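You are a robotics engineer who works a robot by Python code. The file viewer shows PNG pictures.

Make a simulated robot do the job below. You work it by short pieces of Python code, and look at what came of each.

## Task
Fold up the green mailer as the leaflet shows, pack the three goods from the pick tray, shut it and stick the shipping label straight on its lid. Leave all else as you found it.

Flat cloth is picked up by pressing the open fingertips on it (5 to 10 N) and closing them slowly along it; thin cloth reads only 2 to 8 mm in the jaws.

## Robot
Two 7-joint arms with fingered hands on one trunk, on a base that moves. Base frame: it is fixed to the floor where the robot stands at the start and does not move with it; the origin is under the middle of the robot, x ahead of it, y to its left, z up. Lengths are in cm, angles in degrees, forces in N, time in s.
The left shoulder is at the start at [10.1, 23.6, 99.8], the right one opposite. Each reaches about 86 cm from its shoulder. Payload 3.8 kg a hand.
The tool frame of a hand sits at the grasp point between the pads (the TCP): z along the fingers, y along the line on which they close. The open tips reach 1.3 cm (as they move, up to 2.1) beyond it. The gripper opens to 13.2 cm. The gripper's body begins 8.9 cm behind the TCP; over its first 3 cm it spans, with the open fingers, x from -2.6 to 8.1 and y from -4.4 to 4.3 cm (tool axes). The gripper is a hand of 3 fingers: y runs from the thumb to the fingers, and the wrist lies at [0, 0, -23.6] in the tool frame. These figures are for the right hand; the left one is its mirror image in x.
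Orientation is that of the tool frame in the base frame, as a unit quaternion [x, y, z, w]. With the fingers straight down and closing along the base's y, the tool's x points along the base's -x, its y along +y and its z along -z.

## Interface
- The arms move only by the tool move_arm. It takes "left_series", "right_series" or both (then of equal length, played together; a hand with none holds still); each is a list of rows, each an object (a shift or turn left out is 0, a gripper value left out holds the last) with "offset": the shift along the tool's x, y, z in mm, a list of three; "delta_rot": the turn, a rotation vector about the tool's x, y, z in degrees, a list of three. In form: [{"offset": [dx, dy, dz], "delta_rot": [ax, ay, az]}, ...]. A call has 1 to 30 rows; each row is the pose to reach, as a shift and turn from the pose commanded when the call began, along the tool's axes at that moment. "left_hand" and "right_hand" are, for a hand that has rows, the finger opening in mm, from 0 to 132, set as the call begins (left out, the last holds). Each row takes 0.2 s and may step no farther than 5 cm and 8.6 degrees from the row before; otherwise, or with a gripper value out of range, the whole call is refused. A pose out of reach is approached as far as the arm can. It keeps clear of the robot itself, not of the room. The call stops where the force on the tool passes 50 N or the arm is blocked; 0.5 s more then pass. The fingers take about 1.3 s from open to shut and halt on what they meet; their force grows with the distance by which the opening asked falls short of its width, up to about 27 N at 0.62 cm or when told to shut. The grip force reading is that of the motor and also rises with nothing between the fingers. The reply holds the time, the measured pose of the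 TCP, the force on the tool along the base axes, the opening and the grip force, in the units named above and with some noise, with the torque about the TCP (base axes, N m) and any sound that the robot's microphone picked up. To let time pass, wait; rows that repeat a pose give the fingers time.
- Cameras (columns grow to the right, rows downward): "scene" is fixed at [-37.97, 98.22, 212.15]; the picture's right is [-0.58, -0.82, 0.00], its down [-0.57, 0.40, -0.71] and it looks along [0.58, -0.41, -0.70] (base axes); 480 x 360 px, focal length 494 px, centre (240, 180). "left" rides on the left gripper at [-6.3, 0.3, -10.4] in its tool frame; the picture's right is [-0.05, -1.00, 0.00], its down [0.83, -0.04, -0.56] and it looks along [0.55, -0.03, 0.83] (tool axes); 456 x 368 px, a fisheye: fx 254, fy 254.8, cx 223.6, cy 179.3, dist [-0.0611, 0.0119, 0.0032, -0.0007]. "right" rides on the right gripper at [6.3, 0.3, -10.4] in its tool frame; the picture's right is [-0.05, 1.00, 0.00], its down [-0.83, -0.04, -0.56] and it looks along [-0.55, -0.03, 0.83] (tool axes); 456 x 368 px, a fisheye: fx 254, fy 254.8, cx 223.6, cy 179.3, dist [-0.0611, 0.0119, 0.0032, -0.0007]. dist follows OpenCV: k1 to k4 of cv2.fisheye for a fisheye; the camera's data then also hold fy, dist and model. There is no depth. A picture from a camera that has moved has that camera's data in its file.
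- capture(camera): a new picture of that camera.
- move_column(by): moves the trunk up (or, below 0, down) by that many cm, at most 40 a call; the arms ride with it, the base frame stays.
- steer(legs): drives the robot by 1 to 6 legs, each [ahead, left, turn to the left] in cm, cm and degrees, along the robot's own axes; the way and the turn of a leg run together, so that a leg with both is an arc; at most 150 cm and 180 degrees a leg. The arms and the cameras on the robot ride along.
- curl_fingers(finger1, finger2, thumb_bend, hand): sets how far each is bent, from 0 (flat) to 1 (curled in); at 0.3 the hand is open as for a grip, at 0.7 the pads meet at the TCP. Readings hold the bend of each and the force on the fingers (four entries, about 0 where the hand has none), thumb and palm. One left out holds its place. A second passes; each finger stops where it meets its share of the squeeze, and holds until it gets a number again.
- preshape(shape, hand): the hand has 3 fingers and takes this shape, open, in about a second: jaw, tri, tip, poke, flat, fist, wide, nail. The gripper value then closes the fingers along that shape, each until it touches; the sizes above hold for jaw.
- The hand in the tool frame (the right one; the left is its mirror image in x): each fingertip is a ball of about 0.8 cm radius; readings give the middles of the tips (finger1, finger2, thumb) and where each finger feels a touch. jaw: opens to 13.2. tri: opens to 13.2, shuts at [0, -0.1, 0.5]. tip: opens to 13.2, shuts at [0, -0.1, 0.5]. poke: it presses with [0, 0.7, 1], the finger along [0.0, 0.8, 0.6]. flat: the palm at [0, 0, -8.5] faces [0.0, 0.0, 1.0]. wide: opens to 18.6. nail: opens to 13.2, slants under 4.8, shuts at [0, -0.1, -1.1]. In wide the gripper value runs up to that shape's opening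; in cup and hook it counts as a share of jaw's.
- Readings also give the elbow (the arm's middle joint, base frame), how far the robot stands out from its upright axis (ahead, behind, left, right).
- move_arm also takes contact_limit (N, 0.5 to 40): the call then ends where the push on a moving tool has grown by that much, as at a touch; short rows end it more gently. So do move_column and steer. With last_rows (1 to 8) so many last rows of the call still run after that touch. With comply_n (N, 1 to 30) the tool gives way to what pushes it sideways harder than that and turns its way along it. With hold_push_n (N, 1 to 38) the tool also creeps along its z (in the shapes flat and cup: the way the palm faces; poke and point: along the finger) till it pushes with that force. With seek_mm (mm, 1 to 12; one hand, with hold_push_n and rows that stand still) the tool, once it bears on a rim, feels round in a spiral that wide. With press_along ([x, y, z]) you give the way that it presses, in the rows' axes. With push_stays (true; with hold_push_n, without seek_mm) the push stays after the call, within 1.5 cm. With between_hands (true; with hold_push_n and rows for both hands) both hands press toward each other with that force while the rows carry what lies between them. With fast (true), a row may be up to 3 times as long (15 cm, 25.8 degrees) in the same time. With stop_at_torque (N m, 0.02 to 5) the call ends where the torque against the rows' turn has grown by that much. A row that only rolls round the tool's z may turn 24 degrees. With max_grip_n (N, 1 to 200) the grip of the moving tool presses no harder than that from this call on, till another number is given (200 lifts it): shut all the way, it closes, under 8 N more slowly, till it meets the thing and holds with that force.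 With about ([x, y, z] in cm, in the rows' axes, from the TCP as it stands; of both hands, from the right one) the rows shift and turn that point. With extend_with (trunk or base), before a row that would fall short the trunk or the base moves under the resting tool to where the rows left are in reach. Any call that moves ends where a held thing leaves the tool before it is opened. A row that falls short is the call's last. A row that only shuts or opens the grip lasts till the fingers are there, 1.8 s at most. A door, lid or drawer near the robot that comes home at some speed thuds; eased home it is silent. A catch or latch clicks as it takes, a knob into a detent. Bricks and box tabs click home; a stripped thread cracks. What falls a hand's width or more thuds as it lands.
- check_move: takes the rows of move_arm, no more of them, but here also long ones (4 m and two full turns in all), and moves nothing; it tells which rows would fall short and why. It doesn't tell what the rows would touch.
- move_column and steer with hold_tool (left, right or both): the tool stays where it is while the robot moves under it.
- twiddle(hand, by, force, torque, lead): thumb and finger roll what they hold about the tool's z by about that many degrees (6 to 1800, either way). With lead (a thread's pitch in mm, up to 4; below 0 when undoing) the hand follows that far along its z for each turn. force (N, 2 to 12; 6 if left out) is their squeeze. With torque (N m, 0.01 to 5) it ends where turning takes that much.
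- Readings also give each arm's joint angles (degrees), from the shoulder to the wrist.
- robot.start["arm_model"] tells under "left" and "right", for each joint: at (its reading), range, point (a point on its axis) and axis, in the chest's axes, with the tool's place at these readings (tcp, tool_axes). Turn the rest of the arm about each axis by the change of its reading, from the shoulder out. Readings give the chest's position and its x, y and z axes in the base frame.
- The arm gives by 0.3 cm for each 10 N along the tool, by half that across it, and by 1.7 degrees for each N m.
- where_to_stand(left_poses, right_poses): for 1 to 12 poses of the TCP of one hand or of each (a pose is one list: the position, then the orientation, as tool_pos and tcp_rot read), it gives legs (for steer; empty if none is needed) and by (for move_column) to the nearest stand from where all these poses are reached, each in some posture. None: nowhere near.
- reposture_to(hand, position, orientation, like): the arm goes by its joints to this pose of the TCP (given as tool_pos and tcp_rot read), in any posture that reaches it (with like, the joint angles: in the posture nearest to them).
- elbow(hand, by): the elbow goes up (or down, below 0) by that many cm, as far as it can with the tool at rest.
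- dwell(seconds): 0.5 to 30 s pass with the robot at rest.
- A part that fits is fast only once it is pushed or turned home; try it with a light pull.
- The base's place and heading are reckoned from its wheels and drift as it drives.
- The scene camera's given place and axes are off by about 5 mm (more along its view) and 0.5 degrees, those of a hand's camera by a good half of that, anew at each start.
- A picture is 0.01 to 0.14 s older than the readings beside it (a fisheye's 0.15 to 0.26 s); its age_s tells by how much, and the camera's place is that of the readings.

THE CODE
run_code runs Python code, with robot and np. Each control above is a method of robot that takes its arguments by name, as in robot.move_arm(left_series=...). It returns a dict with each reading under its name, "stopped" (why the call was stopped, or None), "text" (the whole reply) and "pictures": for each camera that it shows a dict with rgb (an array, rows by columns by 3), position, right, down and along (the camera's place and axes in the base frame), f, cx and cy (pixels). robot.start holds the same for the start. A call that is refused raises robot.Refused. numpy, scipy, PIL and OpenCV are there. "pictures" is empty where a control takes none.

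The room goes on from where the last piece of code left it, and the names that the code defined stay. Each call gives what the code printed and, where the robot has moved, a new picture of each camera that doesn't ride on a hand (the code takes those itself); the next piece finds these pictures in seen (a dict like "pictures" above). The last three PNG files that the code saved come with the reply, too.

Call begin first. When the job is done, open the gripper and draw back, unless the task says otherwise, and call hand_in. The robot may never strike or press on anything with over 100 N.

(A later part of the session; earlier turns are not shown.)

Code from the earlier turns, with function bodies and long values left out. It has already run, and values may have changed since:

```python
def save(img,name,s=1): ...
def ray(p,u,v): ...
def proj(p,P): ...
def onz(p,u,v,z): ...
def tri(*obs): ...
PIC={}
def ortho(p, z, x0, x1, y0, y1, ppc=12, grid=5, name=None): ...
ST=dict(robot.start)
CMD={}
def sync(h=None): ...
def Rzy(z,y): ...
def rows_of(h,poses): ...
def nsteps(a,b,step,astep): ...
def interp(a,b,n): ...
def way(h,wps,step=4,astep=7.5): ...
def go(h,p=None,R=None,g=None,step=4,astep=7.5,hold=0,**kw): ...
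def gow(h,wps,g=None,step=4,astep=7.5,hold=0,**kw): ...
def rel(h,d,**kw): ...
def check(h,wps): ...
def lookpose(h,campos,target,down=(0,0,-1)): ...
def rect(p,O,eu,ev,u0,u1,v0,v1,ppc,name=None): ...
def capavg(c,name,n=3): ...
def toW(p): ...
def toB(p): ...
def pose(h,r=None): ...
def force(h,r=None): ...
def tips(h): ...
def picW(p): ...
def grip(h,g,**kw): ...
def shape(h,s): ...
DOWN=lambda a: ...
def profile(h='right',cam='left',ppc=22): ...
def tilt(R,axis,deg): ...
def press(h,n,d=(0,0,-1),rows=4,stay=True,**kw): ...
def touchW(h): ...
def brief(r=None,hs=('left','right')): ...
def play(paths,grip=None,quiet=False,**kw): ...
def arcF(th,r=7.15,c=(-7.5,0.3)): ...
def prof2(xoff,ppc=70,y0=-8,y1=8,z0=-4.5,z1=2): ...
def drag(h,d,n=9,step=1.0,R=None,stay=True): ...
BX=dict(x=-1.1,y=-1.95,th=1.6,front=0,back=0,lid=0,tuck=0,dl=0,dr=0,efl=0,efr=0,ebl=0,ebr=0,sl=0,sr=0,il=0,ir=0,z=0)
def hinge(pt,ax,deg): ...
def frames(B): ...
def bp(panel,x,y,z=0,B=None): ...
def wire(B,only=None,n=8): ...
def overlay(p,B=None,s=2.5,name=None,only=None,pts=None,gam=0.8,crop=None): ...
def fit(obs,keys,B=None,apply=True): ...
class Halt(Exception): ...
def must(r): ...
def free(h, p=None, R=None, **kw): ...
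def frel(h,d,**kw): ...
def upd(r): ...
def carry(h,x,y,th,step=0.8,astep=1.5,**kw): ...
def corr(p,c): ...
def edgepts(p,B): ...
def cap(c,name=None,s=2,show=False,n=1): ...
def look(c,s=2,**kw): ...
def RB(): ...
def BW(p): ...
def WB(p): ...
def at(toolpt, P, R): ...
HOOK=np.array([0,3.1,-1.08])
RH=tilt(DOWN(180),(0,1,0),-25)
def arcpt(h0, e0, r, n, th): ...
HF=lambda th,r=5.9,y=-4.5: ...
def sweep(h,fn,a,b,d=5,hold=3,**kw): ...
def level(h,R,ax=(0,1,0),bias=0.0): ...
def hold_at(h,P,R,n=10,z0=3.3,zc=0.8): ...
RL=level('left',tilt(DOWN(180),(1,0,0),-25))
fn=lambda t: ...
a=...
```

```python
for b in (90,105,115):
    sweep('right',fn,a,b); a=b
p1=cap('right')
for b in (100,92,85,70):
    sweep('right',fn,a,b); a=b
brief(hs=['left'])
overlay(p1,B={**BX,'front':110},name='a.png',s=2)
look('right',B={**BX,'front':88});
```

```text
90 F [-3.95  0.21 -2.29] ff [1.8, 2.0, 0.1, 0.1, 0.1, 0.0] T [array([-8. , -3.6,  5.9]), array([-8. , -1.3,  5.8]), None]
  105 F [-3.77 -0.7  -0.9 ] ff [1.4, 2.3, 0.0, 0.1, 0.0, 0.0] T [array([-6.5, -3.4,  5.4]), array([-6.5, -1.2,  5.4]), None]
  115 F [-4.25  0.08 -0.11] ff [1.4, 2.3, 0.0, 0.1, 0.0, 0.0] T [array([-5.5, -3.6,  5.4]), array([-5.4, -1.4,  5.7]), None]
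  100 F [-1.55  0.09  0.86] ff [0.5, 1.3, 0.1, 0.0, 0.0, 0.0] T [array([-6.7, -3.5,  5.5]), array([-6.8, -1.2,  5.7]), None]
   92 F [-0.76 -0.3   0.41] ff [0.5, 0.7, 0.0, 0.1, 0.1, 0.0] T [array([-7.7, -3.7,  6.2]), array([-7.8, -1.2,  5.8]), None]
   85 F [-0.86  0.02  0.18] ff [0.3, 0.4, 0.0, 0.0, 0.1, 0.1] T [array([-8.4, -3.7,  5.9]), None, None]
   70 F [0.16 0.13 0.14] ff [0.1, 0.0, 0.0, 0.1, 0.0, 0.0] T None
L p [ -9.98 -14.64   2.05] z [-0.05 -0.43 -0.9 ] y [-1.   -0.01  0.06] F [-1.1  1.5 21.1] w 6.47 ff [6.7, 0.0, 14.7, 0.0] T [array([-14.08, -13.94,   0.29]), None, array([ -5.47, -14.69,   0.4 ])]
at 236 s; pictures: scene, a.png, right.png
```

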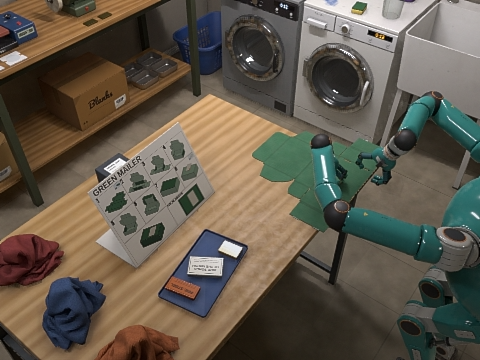

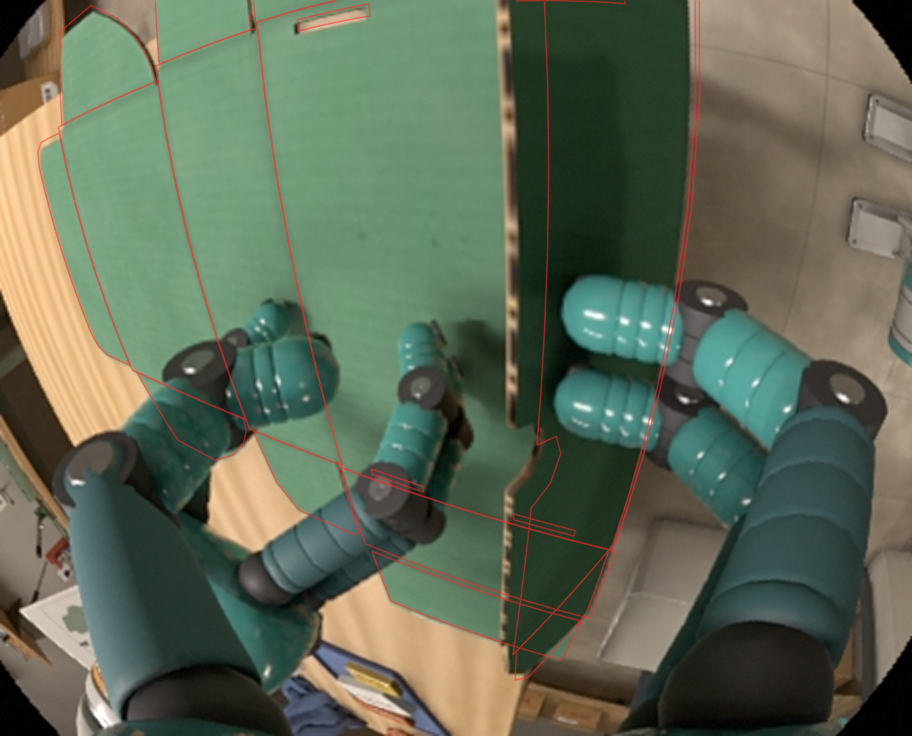

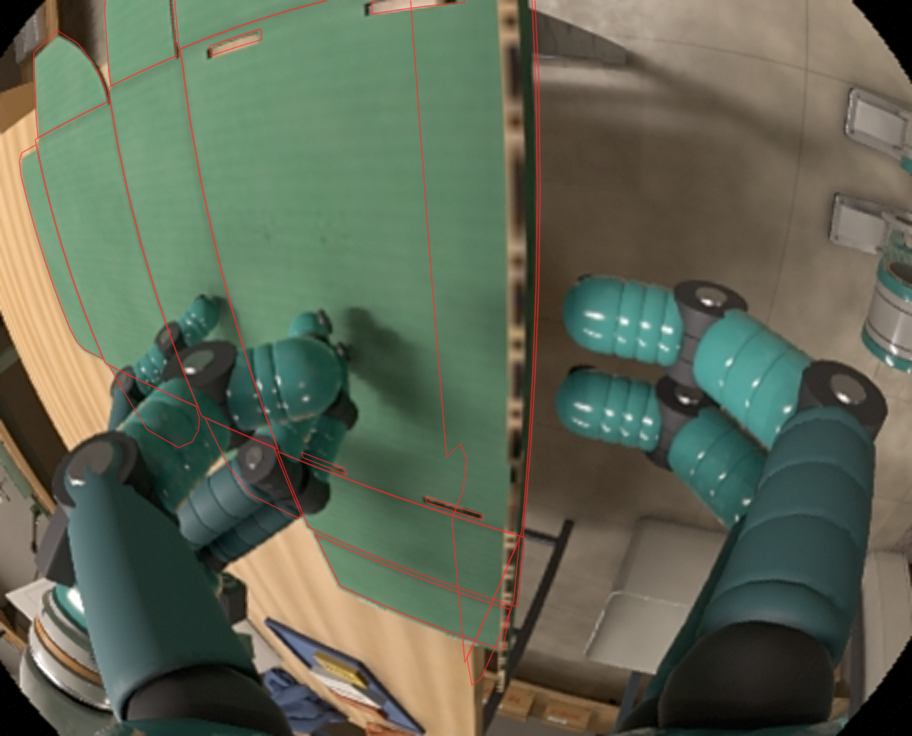

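```python
def angle_from(p,u,v,panel,key,a,b,s=2,z=0,B=None):
    # pixel (u,v) lies on the segment a-b of panel: find hinge angle key
    B=dict(B or BX); best=[]
    for t in np.arange(-30,200,0.5):
        B[key]=t; F=frames(B)[panel]
        Q=(np.c_[np.linspace(a,b,200),np.full(200,z),np.ones(200)]@F.T)[:,:3]
        d=np.linalg.norm(proj(p,Q)-((np.array([u,v])+.5)/s-.5),axis=1).min(); best.append((d,t))
    d=np.array(best); idx=[i for i in range(1,len(d)-1) if d[i,0]<=d[i-1,0] and d[i,0]<=d[i+1,0] and d[i,0]<3]
    return [(float(d[i,1]),round(float(d[i,0]),1)) for i in idx]
print(angle_from(p1,504,200,'front','front',(-14.97,-11),(-14.97,0)),angle_from(PIC['right'],506,200,'front','front',(-14.97,-11),(-14.97,0)))
frel('left',[0,0,2.5])
free('left',*at((0,0,0),(6.3,1.8,4.5),RL),g=42,hold=2)
RL=level('left',tilt(DOWN(180),(1,0,0),-25),bias=-0.1)
hold_at('left',(6.3,1.8),RL,16,z0=3.4)
for b in (110,124,133):
    sweep('right',fn,a,b); a=b
p1=cap('right')
sweep('right',fn,a,72); a=72
overlay(p1,B={**BX,'front':133},name='a.png',s=2)
look('right',B={**BX,'front':90});
```

```text
[(117.5, 0.7)] [(78.0, 0.4)]
  [left off by 1.42 cm 1.8 deg] chest axes: [[0.7959, 0.2398, -0.5559], [-0.2885, 0.9575, -0.0001], [0.5322, 0.1604, 0.8313]]
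L p [ -8.32 -14.77   2.01] z [-0.07 -0.43 -0.9 ] y [-1.   -0.01  0.08] F [-0.2  1.1 13.6] w 4.17 ff [11.6, 0.0, 5.3, 0.0] T [array([-11.24, -13.92,   0.31]), None, array([ -5.06, -14.88,   0.21])]
  110 F [-3.04  0.18 -0.05] ff [1.2, 1.8, 0.1, 0.1, 0.0, 0.0] T [array([-5.9, -3.5,  5.4]), array([-5.9, -1.2,  5.3]), None]
  124 F [-3.74 -0.21  0.57] ff [0.9, 2.7, 0.1, 0.0, 0.0, 0.1] T [array([-4.5, -3.5,  5.2]), array([-4.5, -1.4,  5.2]), None]
  133 F [-3.91 -0.8   1.89] ff [0.2, 3.7, 0.0, 0.0, 0.0, 0.0] T [None, array([-3.6, -1.3,  4.8]), None]
   72 F [-0.13 -0.23 -0.03] ff [0.1, 0.0, 0.0, 0.0, 0.0, 0.0] T None
at 251 s; pictures: scene, a.png, right.png
```

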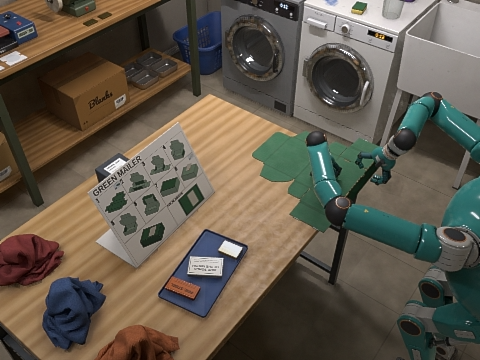

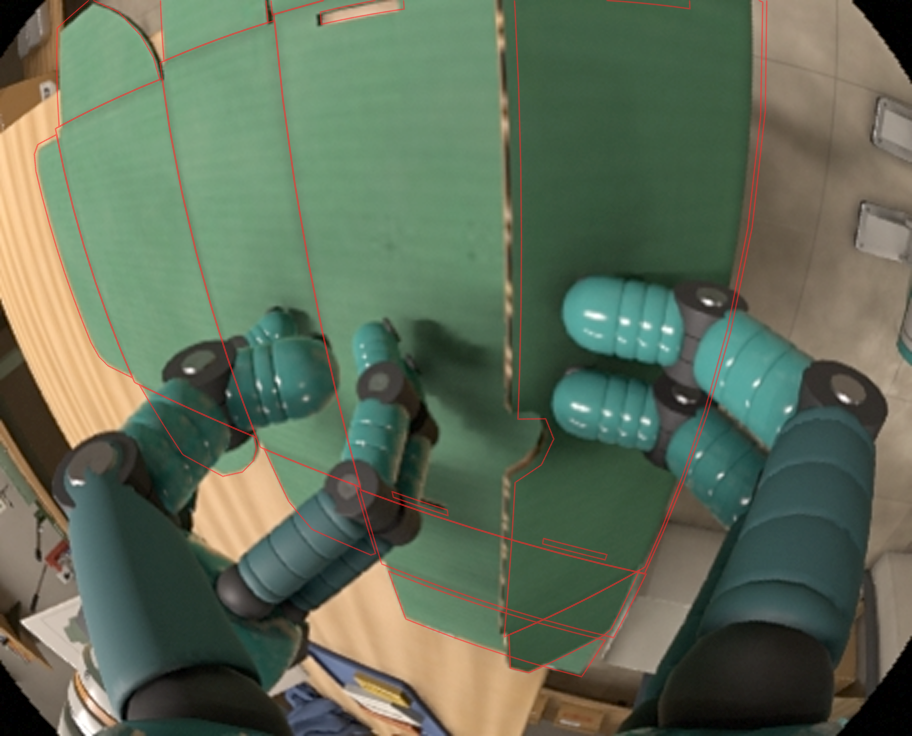

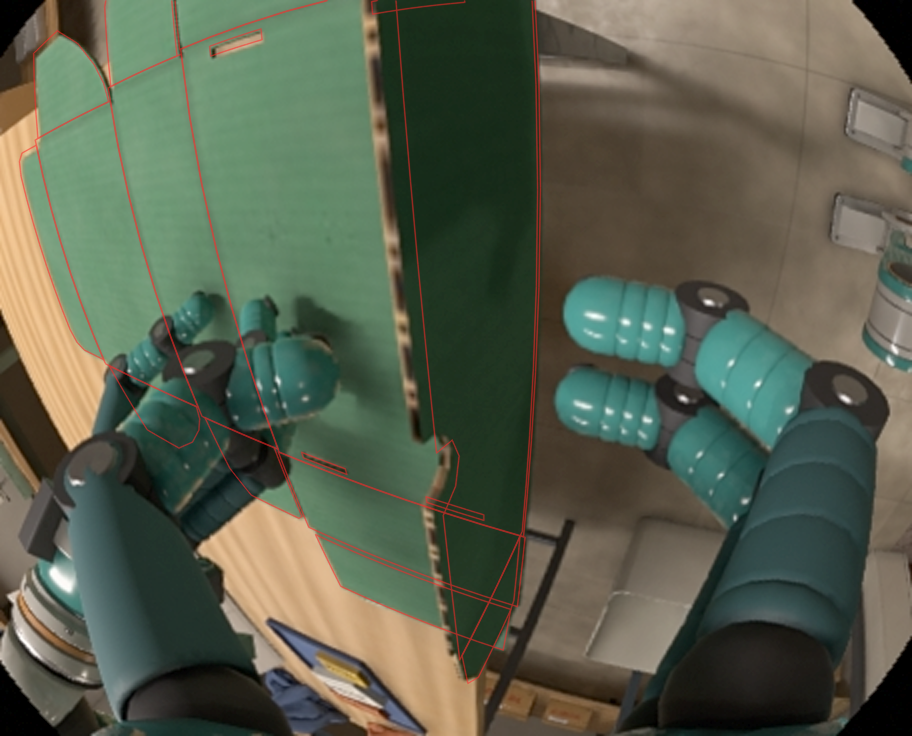

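```python
print(angle_from(p1,500,200,'front','front',(-14.97,-11),(-14.97,0)),angle_from(PIC['right'],382,200,'front','front',(-14.97,-11),(-14.97,0)))
BX['front']=94
free('right',*at(HOOK,(-10.5,-3,11),RH),step=2)
frel('left',[0,0,3])
free('left',*at((0,0,0),(1,6,13),RL))
free('right',*at((0,0,0),(-2,-20,14),DOWN(120)))
THUMB=np.array([0,-3.25,-1.15])
def Rback(phi): return tilt(tilt(DOWN(90),(1,0,0),32),(0,1,0),-phi)
def fb(th,y=-15.2,r=16,n=-1.0): return at(THUMB,arcpt((7.62,y,0.18),(1,0,0),r,n,th),Rback(np.interp(th,[0,30,85,135],[25,35,72,112])))
check('right',[fb(0,-19,n=6),fb(0,-19,n=-1.3),fb(0),fb(20),fb(40),fb(60),fb(85),fb(110),fb(135)]);
```

```text
[(141.0, 0.4), (178.0, 0.0)] [(94.5, 0.3), (196.5, 0.2)]
every row is in reach
right fingertips at the last pose, as now bent (base frame): [[47.0, -23.2, 89.8], [46.2, -23.4, 92.1], [51.2, -27.7, 92.2]]
at 257 s; pictures: scene
```

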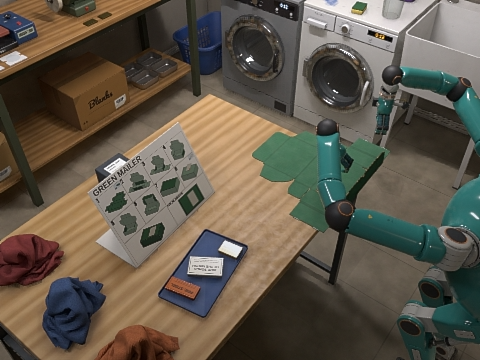

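```python
free('left',*at((0,0,0),(1.2,1,10),RL))
hold_at('left',(1.2,1),RL,20,z0=3.4)
free('right',*fb(0,-19,n=7))
free('right',*fb(0,-19,n=-1.3),step=2,hold=2)
print([WB(t) for t in tips('right')]); brief()
look('right');
```

```text
[left off by 1.03 cm 0.5 deg] chest axes: [[0.7947, 0.2395, -0.5578], [-0.2886, 0.9575, -0.0001], [0.5341, 0.161, 0.83]]
L p [-13.22 -15.53   2.05] z [-0.06 -0.43 -0.9 ] y [-1.   -0.01  0.07] F [-0.1  2.1 16.9] w 4.09 ff [14.9, 0.0, 6.3, 0.0] T [array([-16.3 , -14.74,   0.35]), None, array([ -9.93, -15.7 ,   0.38])]
[array([ 21.21, -13.64,   1.25]), array([ 23.45, -13.62,   2.13]), array([ 23.66, -19.14,  -1.31])]
L p [-13.25 -15.54   2.03] z [-0.06 -0.43 -0.9 ] y [-1.   -0.01  0.07] F [-0.9  2.9 19.7] w 4.12 ff [15.9, 0.0, 4.2, 0.1] T [array([-16.37, -14.7 ,   0.31]), None, array([-10.1 , -15.63,   0.31])]
R p [  9.11 -31.96  -0.61] z [ 0.36  0.53 -0.77] y [-0.23  0.85  0.48] F [-0.1  0.1  0.1] w 4.8 ff [0.1, 0.0, 0.0, 0.0] T None
at 267 s; pictures: scene, right.png
```

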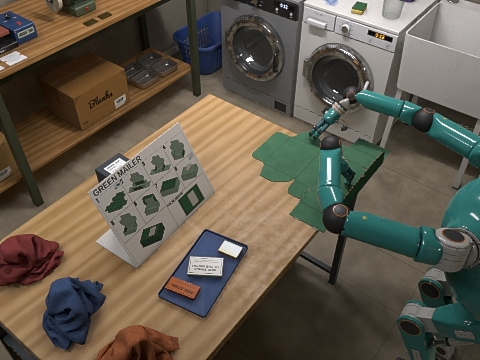

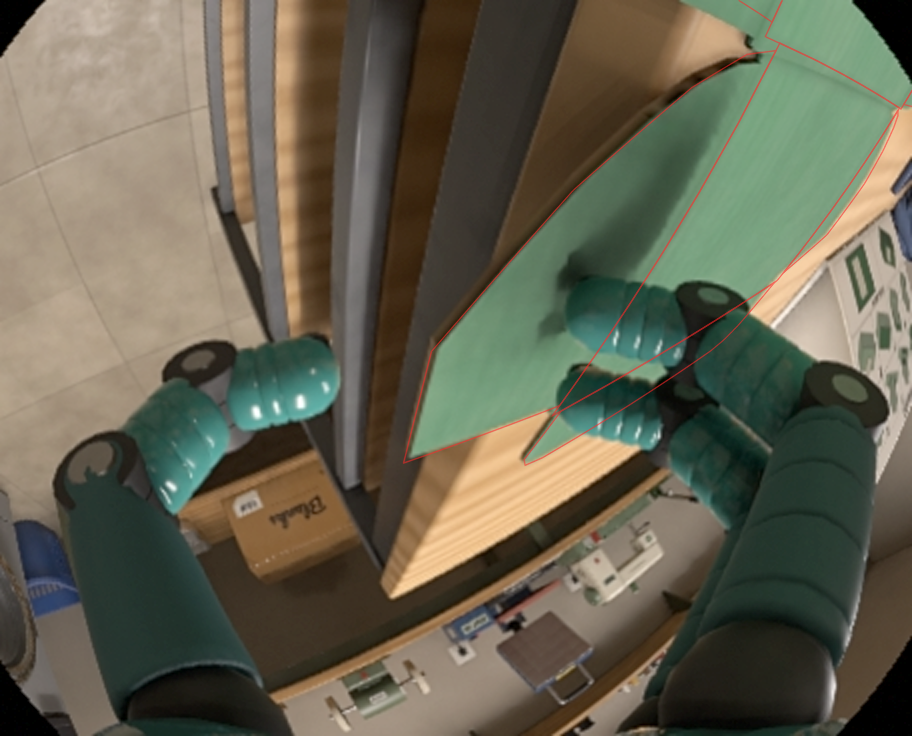

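```python
must(go('right',*fb(0,-15.0,n=-1.2),step=1.2,quiet=True))
fn=lambda t: fb(t,np.interp(t,[0,10,30],[-15.0,-15.0,-14.6]))
a=0
for b in (6,15,30):
    sweep('right',fn,a,b,d=3); a=b
look('right',B={**BX,'back':30}); look('left',B={**BX,'back':30});
```

```text
6 F [ 0.72  0.38 -0.42] ff [0.0, 0.1, 0.0, 0.1, 0.7, 0.0] T [None, None, array([ 23.5, -15.1,   1.5])]
   15 F [-0.43 -0.18 -1.22] ff [0.1, 0.0, 0.0, 0.0, 1.2, 0.1] T [None, None, array([ 23.2, -14.9,   3.9])]
   30 F [-0.03 -2.23 -2.75] ff [0.0, 0.0, 0.0, 0.0, 2.7, 0.0] T [None, None, array([ 21.8, -14.6,   7.6])]
at 272 s; pictures: scene, right.png, left.png
```

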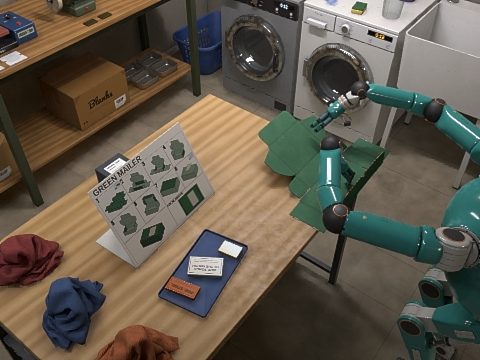

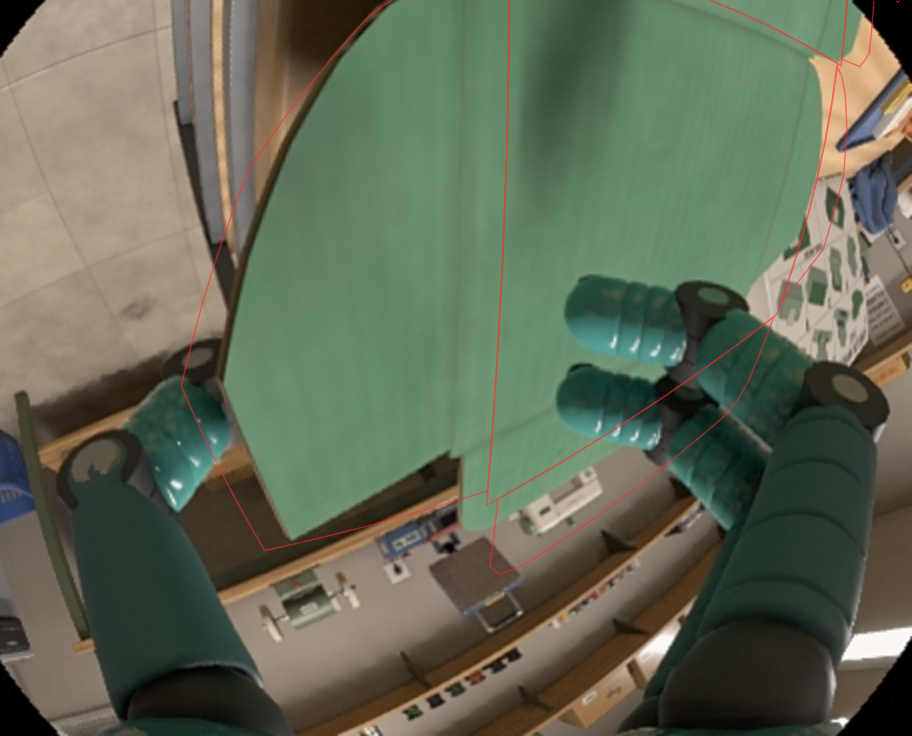

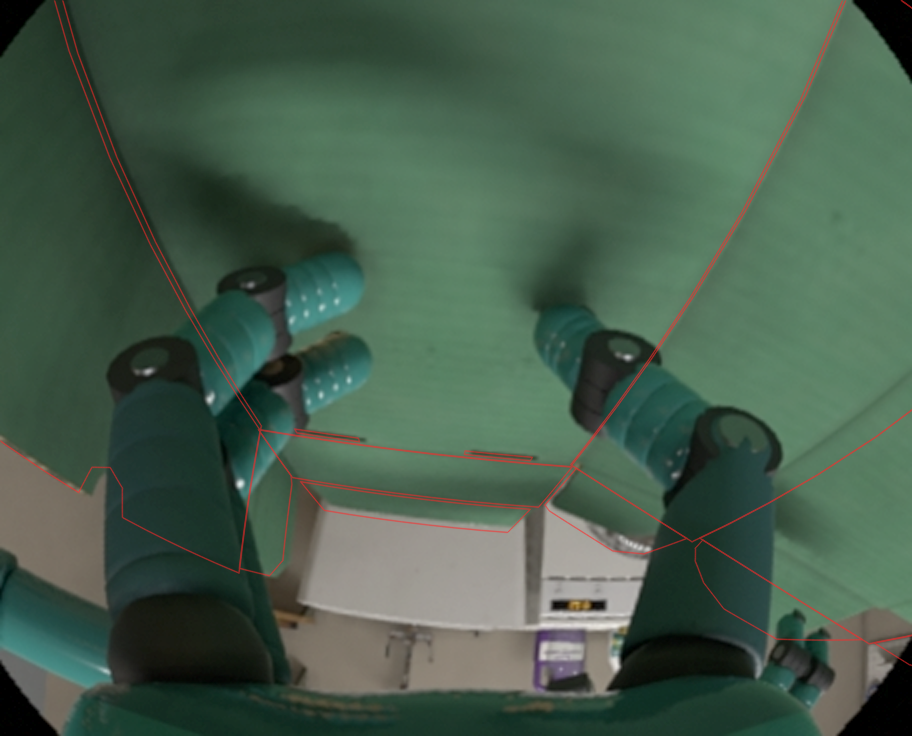

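```python
B={**BX,'back':20,'lid':10,'dr':15}
fit([(PIC['right'],2,[(('dr',27,-17),(291,539)),(('dr',21.7,-17),(225,385)),(('lid',29.1,-10.4),(447,452)),(('lid',15.3,10.4),(810,58))])],['back','lid','dr'],B)
overlay(PIC['right'],B,name='a.png',s=2);
```

```text
{'back': 16.55, 'lid': 11.14, 'dr': 23.21} res px [-0.7  5.8 -4.8  2.  -0.3 -6.6 -1.6 -2.6]
at 272 s; pictures: a.png
```

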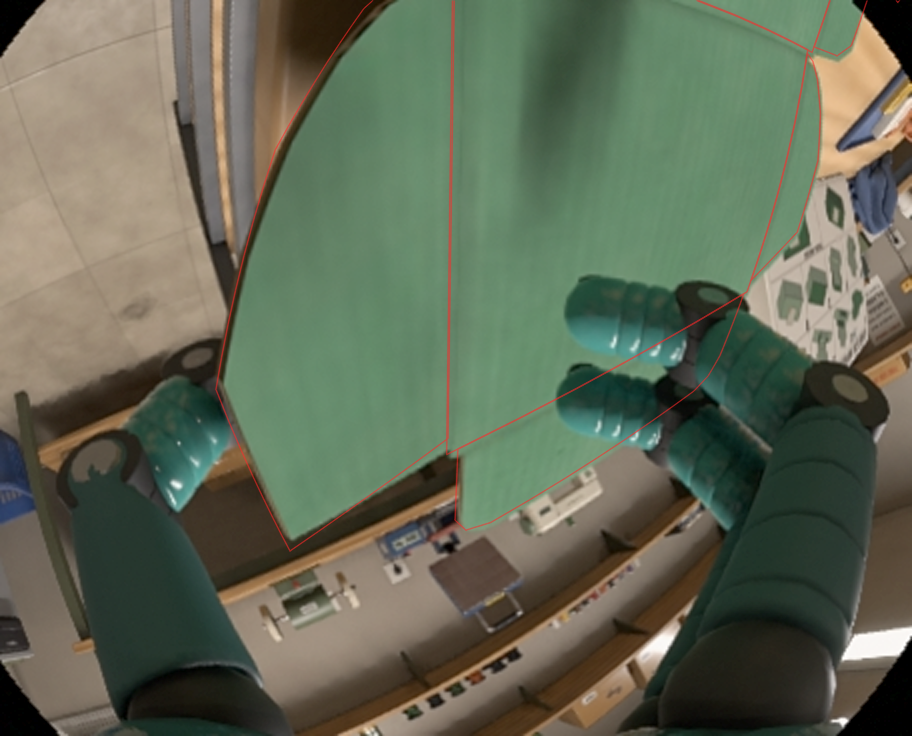

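```python
fn=lambda t: fb(t,np.interp(t,[30,45],[-14.6,-14.1]),r=np.interp(t,[30,50],[16,16.5]))
for b in (40,52):
    sweep('right',fn,a,b,d=3); a=b
look('right',B={**BX,'back':38,'lid':14,'dr':25});
```

```text
40 F [ 0.06 -1.9  -3.01] ff [0.0, 0.0, 0.0, 0.0, 2.8, 0.0] T [None, None, array([ 20.4, -14.1,  10.2])]
   52 F [ 0.85 -1.26 -2.59] ff [0.1, 0.1, 0.0, 0.0, 2.2, 0.0] T [None, None, array([ 18.2, -13.9,  12.9])]
at 275 s; pictures: scene, right.png
```

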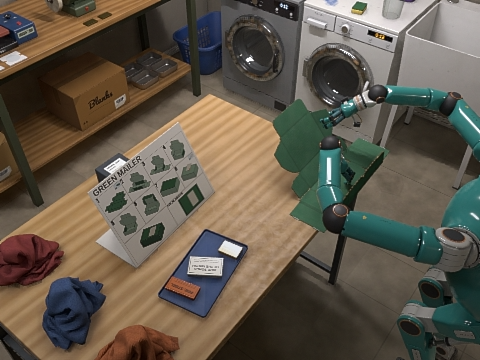

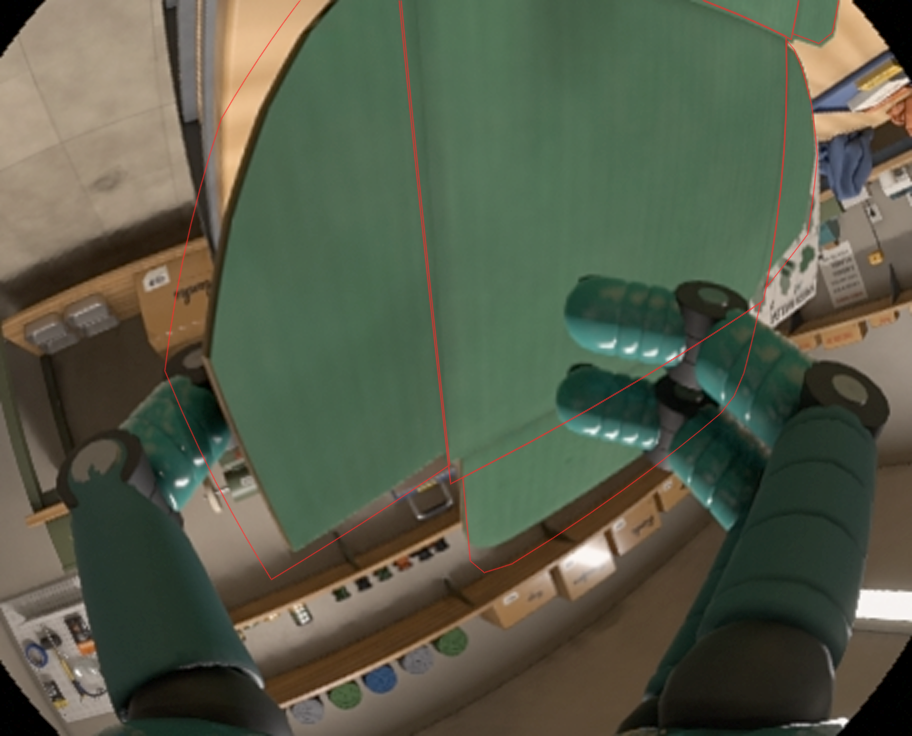

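```python
fn=lambda t: fb(t,-14.0,r=16.5)
for b in (70,85,97):
    sweep('right',fn,a,b,d=3); a=b
look('right',B={**BX,'back':84,'lid':10,'dr':33});look('left',B={**BX,'back':84,'lid':10,'dr':33});
```

```text
70 F [ 1.88 -1.01 -0.3 ] ff [0.1, 0.1, 0.0, 0.0, 2.0, 0.1] T [None, None, array([ 13.7, -13.7,  15.4])]
   85 F [ 1.23 -1.79 -0.84] ff [0.1, 0.1, 0.1, 0.0, 2.1, 0.0] T [None, None, array([  9.6, -13.8,  16.4])]
   97 F [ 1.29 -0.91 -0.45] ff [0.1, 0.0, 0.0, 0.0, 2.1, 0.1] T [None, None, array([  6.1, -13.7,  16.5])]
at 281 s; pictures: scene, right.png, left.png
```

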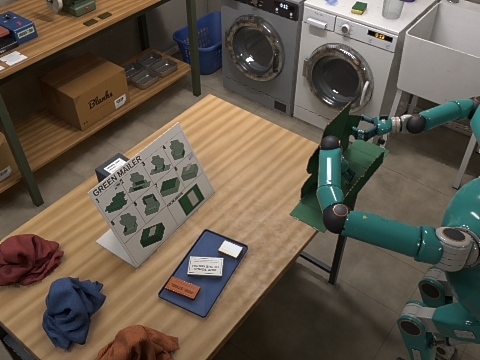

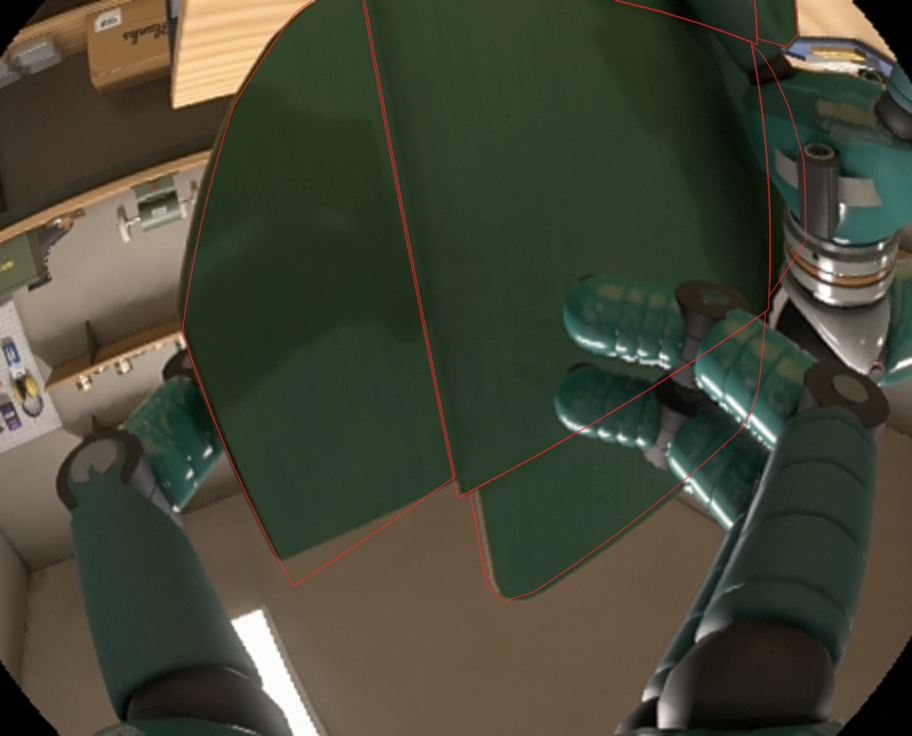

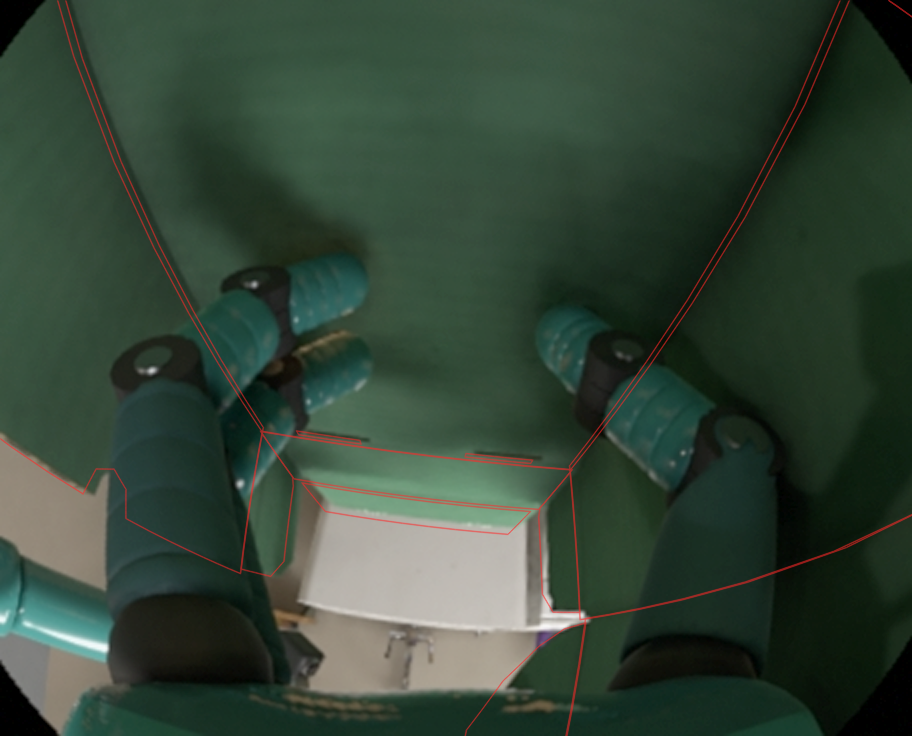

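```python
for b in (75,56):
    sweep('right',fn,a,b,d=3); a=b
frel('left',[0,0,3])
free('left',*at((0,0,0),(1.2,10,6),RL))
free('left',*at((0,0,0),(1.2,22.5,6),DOWN(180)),g=92,hold=2)
RL2=level('left',DOWN(180),bias=0.0)
hold_at('left',(1.2,22.5),RL2,28)
print([WB(t) for t in tips('left')])
look('left',B={**BX,'back':50,'lid':2,'dr':10});
```

```text
75 F [ 0.5  -0.   -0.44] ff [0.0, 0.0, 0.0, 0.0, 0.5, 0.1] T [None, None, array([ 12.2, -13.8,  16. ])]
   56 F [ 0.1  -0.05 -0.18] ff [0.0, 0.0, 0.1, 0.1, 0.3, 0.0] T [None, None, array([ 16.9, -13.8,  13.6])]
  [left off by 1.00 cm 0.6 deg] chest axes: [[0.796, 0.2398, -0.5558], [-0.2884, 0.9575, 0.0], [0.5322, 0.1603, 0.8313]]
L p [-13.49   5.98   1.53] z [-0.02 -0.   -1.  ] y [-1.   -0.01  0.02] F [ 1.9  2.6 21.6] w 9.19 ff [16.4, 7.0, 5.0, 0.0] T [array([-19.25,   7.17,   0.21]), array([-19.32,   4.79,   0.27]), array([-8.04,  6.01,  0.28])]
[array([-4.15, 23.77,  1.1 ]), array([-4.19, 21.28,  1.2 ]), array([ 6.75, 22.43,  0.99])]
at 293 s; pictures: scene, left.png
```

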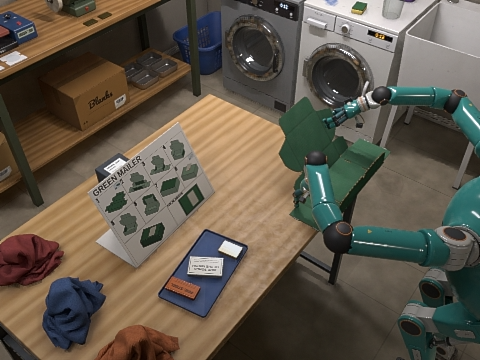

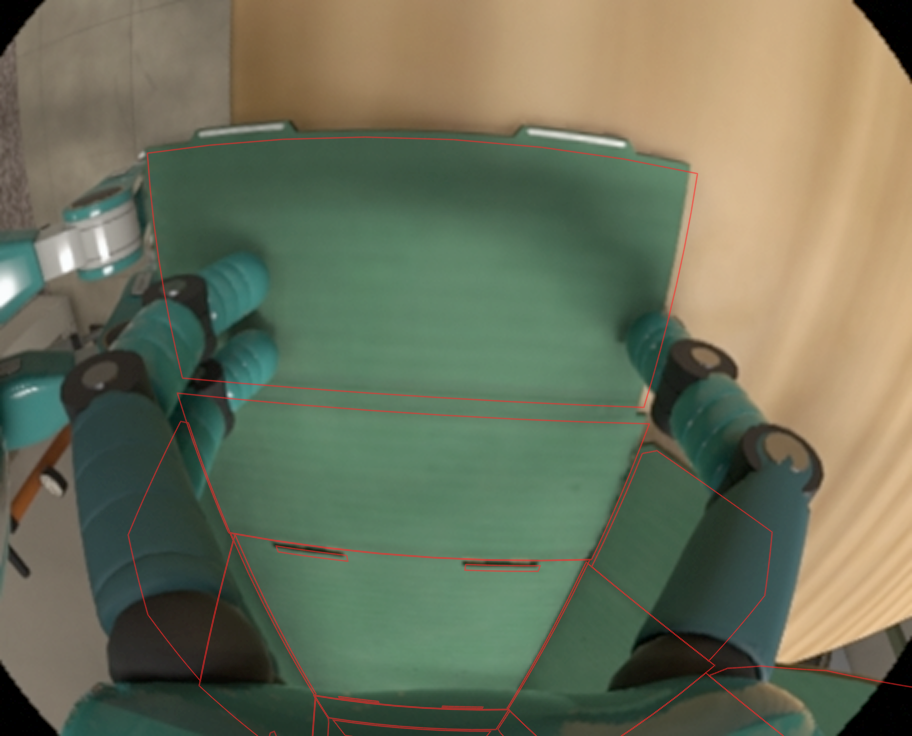

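```python
frel('left',[0,0,2])
free('left',*at((0,0,0),(1.1,22.5,3.8),DOWN(180)),g=82,hold=2)
RL2=level('left',DOWN(180),bias=0.3)
hold_at('left',(1.1,22.5),RL2,28)
for b in (80,100,115):
    sweep('right',fn,a,b,d=3); a=b
brief()
look('left',B={**BX,'back':102,'lid':10,'dr':33});look('right',B={**BX,'back':102,'lid':10,'dr':33});
```

```text
[left off by 1.54 cm 0.6 deg] chest axes: [[0.7978, 0.2404, -0.5529], [-0.2885, 0.9575, 0.0001], [0.5294, 0.1594, 0.8333]]
Traceback (most recent call last):
  File "code57", line 2, in <module>
    frel('left',[0,0,2])
    ~~~~^^^^^^^^^^^^^^^^
  File "code38", line 17, in frel
    def frel(h,d,**kw): return free(h,CMD[h][0]+np.array(d,float),**kw)
                               ~~~~^^^^^^^^^^^^^^^^^^^^^^^^^^^^^^^^^^^^
  File "code38", line 15, in free
    if np.linalg.norm(m[0]-tgt[0])>1.5 or np.degrees((m[1].inv()*tgt[1]).magnitude())>5: raise Halt('short '+h+str(m[0]))
                                                                                         ^^^^^^^^^^^^^^^^^^^^^^^^^^^^^^^^
Halt: short left[-13.65   5.98   2.  ]
at 294 s; pictures: scene
```

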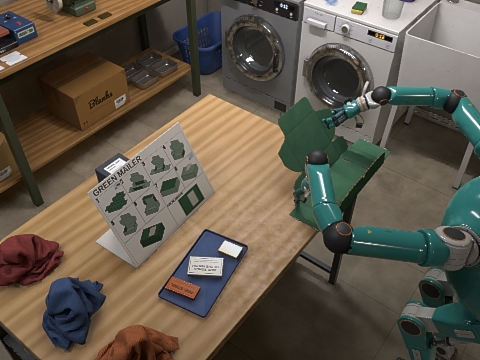

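```python
def release(h,d=(0,0,3.5)):
    for i in range(3):
        ps=way(h,[CMD[h][0]+np.array(d,float)],2.0); ps+=[ps[-1]]
        r=upd(robot.move_arm(**{h+'_series':rows_of(h,ps)})); sync(h)
        if not(r['stopped'] and 'held thing' in r['stopped']): break
    return must(r)
def free(h,p=None,R=None,fine=False,**kw):
    tgt=(np.array(p,float) if p is not None else CMD[h][0],R if R is not None else CMD[h][1])
    kw.setdefault('quiet',True)
    for i in range(3):
        r=go(h,*tgt,**kw)
        if not(r['stopped'] and 'held thing' in r['stopped']): break
    must(r)
    m=pose(h)
    if np.linalg.norm(m[0]-tgt[0])>1.5 or np.degrees((m[1].inv()*tgt[1]).magnitude())>5: raise Halt('short '+h+str(m[0])+[l for l in r['text'].split('\n') if 'reach' in l].__str__())
    if fine:
        upd(robot.move_arm(**{h+'_series':rows_of(h,[CMD[h]]*2)})); sync(h)
        if np.linalg.norm(CMD[h][0]-tgt[0])>0.12: r=must(go(h,*tgt,quiet=True,hold=1))
    return r
release('left',(0,0,2))
free('left',*at((0,0,0),(1.1,22.5,3.8),DOWN(180)),g=82,hold=2)
RL2=level('left',DOWN(180),bias=0.3)
hold_at('left',(1.1,22.5),RL2,28)
for b in (80,100,115):
    sweep('right',fn,a,b,d=3); a=b
brief()
look('left',B={**BX,'back':102,'lid':10,'dr':33});look('right',B={**BX,'back':102,'lid':10,'dr':33});
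```

```text
L p [-13.46   5.94   1.65] z [-0.01 -0.   -1.  ] y [-1.   -0.02  0.01] F [-2.3  2.7 21.1] w 8.18 ff [0.2, 6.1, 23.2, 0.0] T [array([-18.65,   7.24,   0.26]), array([-18.53,   4.75,   0.24]), array([-8.1 ,  6.18,  0.33])]
   80 F [ 0.45 -0.04 -0.43] ff [0.0, 0.1, 0.1, 0.0, 0.8, 0.1] T [None, None, array([ 10.7, -13.9,  16.4])]
  100 F [0.34 0.05 0.4 ] ff [0.0, 0.0, 0.0, 0.1, 0.9, 0.0] T [None, None, array([  5.1, -14. ,  16.4])]
  115 F [ 0.43 -1.08  1.13] ff [0.0, 0.0, 0.0, 0.0, 1.4, 0.1] T [None, None, array([  0.9, -13.9,  15.1])]
L p [-13.31   5.92   1.59] z [-0.02 -0.   -1.  ] y [-1.   -0.02  0.02] F [ 0.2  3.9 27.5] w 7.52 ff [5.0, 4.4, 18.2, 0.0] T [array([-18.09,   7.02,   0.28]), array([-18.13,   4.69,   0.28]), array([-8.06,  6.07,  0.26])]
R p [-13.5  -27.34  15.34] z [0.84 0.54 0.09] y [-0.54  0.84 -0.06] F [ 0.4 -1.1  1.1] w 4.83 ff [0.0, 0.0, 1.4, 0.1] T [None, None, array([-13.33, -30.45,  15.12])]
at 306 s; pictures: scene, left.png, right.png
```

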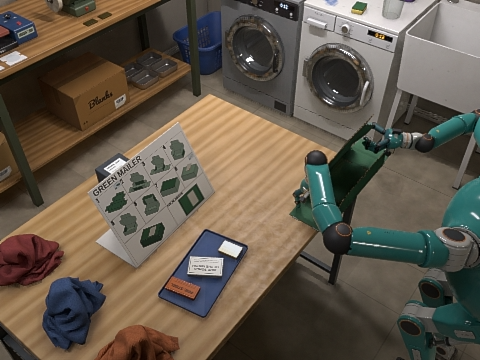

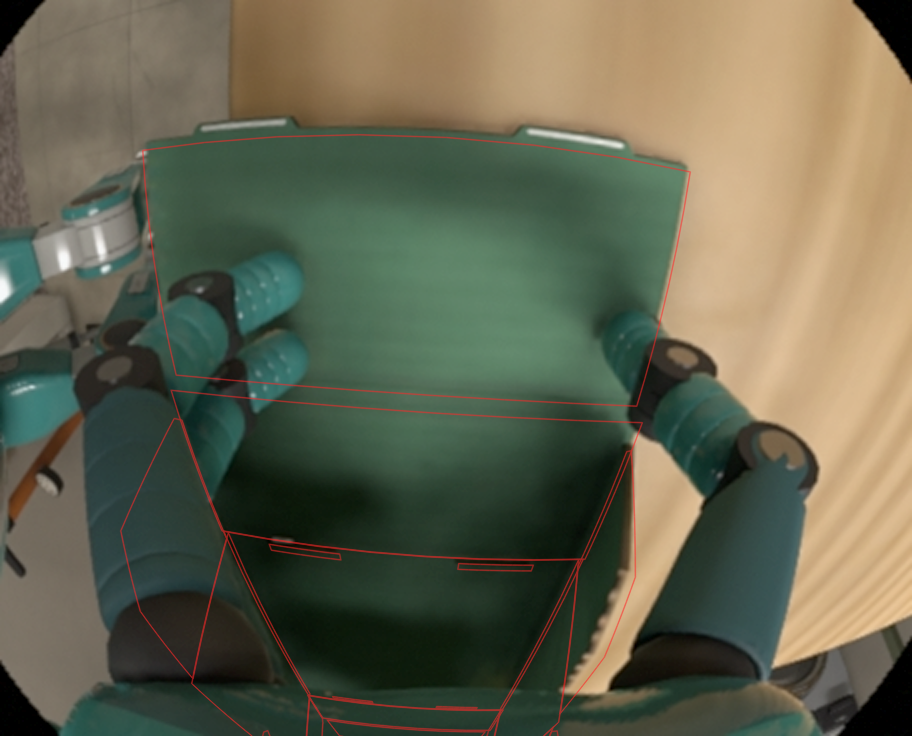

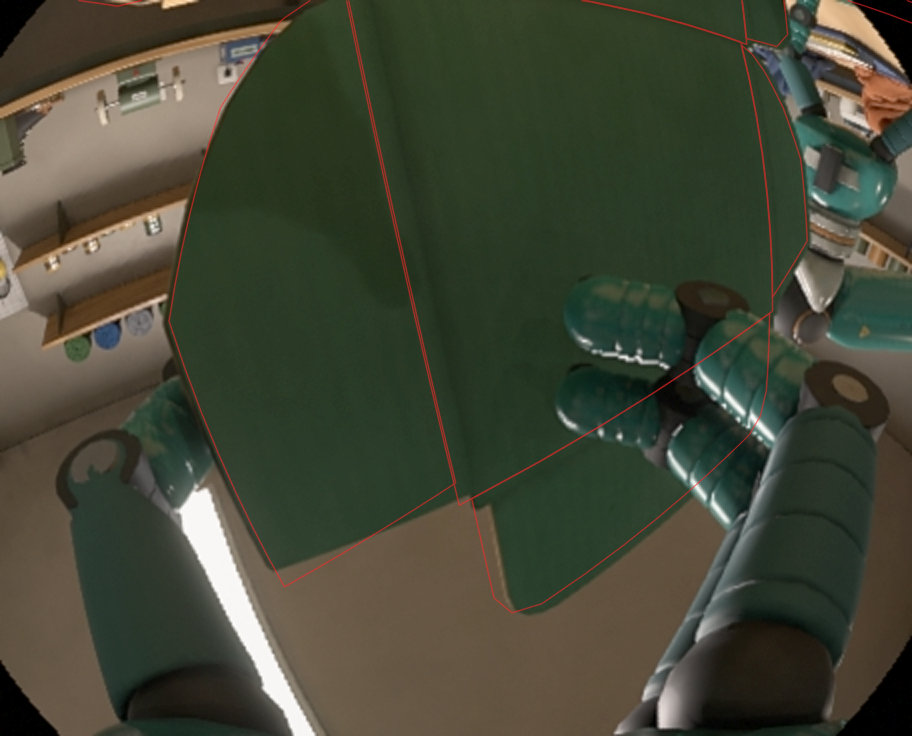

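```python
def fb2(th,phi): return at(THUMB,arcpt((7.62,-14.0,0.18),(1,0,0),16.5,-1.0,th),Rback(phi))
must(go('right',*fb2(115,72),astep=5,quiet=True))
fn=lambda t: fb2(t,72)
for b in (127,137):
    sweep('right',fn,a,b,d=3); a=b
pl=cap('left');pr=cap('right')
overlay(pr,{**BX,'back':126,'lid':10,'dr':33},name='a.png',s=2)
for b in (110,96,88):
    sweep('right',fn,a,b,d=4); a=b
look('left',B={**BX,'back':86,'lid':2,'dr':12});look('right',B={**BX,'back':86,'lid':2,'dr':12});
```

```text
127 F [ 1.07 -0.49  0.48] ff [0.0, 0.0, 0.1, 0.0, 1.0, 0.0] T [None, None, array([ -1.9, -13.8,  13.4])]
  [right off by 2.57 cm 0.6 deg] chest axes: [[0.7953, 0.2399, -0.5568], [-0.2885, 0.9575, 0.0003], [0.5332, 0.1604, 0.8307]]
  137 F [ 1.52 -0.14 -0.2 ] ff [0.2, 0.0, 0.0, 0.0, 0.8, 0.0] T [None, None, array([ -2.2, -13.9,  13.2])]
  [right off by 5.40 cm 0.5 deg] chest axes: [[0.7956, 0.2399, -0.5563], [-0.2885, 0.9575, 0.0003], [0.5327, 0.1602, 0.831]]
  110 F [ 1.3  -1.23  0.3 ] ff [0.0, 0.1, 0.1, 0.1, 0.9, 0.0] T [None, None, array([ -2.3, -13.6,  13.1])]
Traceback (most recent call last):
  File "code59", line 10, in <module>
    sweep('right',fn,a,b,d=4); a=b
    ~~~~~^^^^^^^^^^^^^^^^^^^^
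  File "code44", line 11, in sweep
    r=play({h:ps},quiet=True,**kw)
  File "code23", line 24, in play
    r=upd(robot.move_arm(**a,**kw))
          ~~~~~~~~~~~~~~^^^^^^^^^^
Refused: row 1 steps farther than a row can; nothing moved
at 310 s; pictures: scene, a.png
```

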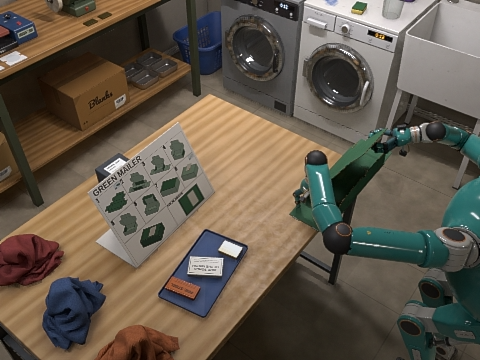

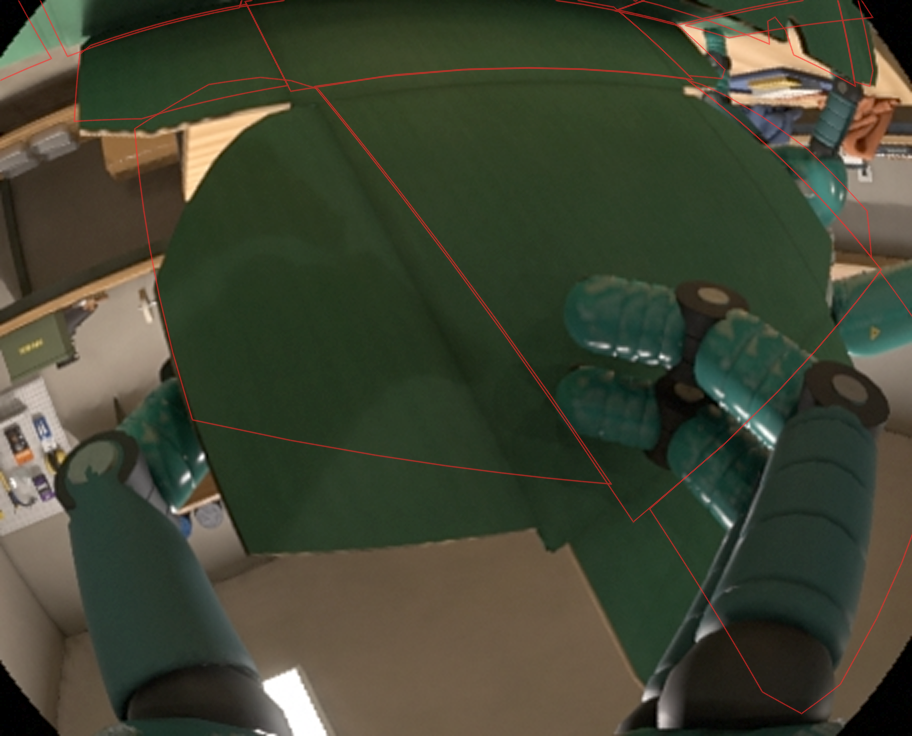

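```python
print(ST['right_joint angles']); sync('right')
def fb3(th,phi,k): return at(THUMB,arcpt((7.62,-14.0,0.18),(1,0,0),16.5,-1.0,th),tilt(tilt(DOWN(90),(1,0,0),k),(0,1,0),-phi))
check('right',[fb3(125,74,42),fb3(125,74,52),fb3(137,74,52)])
```

```text
[61.1, 61.4, -6.5, 143.8, 41.1, -65.2, -40.3]
every row is in reach
right fingertips at the last pose, as now bent (base frame): [[44.0, -24.5, 92.4], [44.7, -24.2, 94.6], [50.2, -26.6, 92.1]]
at 310 s; pictures: scene
```

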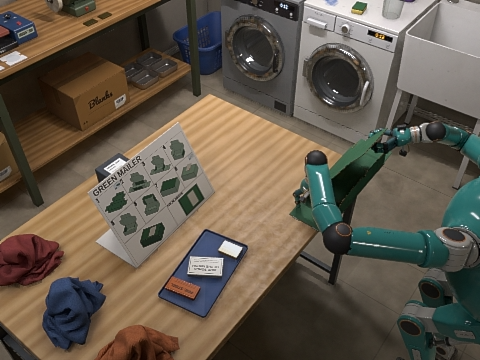

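```python
must(gow('right',[fb3(125,74,42),fb3(125,74,52)],astep=4,quiet=True))
fn=lambda t: fb3(t,74,52); a=125
sweep('right',fn,a,137,d=3); a=137
pr=cap('right')
overlay(pr,{**BX,'back':126,'lid':8,'dr':28},name='a.png',s=2)
for b in (110,96,88):
    sweep('right',fn,a,b,d=4); a=b
look('left',B={**BX,'back':86,'lid':2,'dr':12});look('right',B={**BX,'back':86,'lid':2,'dr':12});
```

```text
137 F [ 0.79 -0.16  0.38] ff [0.1, 0.0, 0.0, 0.1, 1.2, 0.0] T [None, None, array([ -4.1, -14. ,  11.6])]
  110 F [ 0.47  0.03 -0.28] ff [0.1, 0.0, 0.0, 0.0, 0.2, 0.0] T None
   96 F [0.15 0.02 0.06] ff [0.0, 0.0, 0.0, 0.0, 0.0, 0.1] T None
   88 F [0.05 0.04 0.14] ff [0.1, 0.1, 0.0, 0.0, 0.1, 0.0] T None
at 318 s; pictures: scene, a.png, left.png, right.png
```

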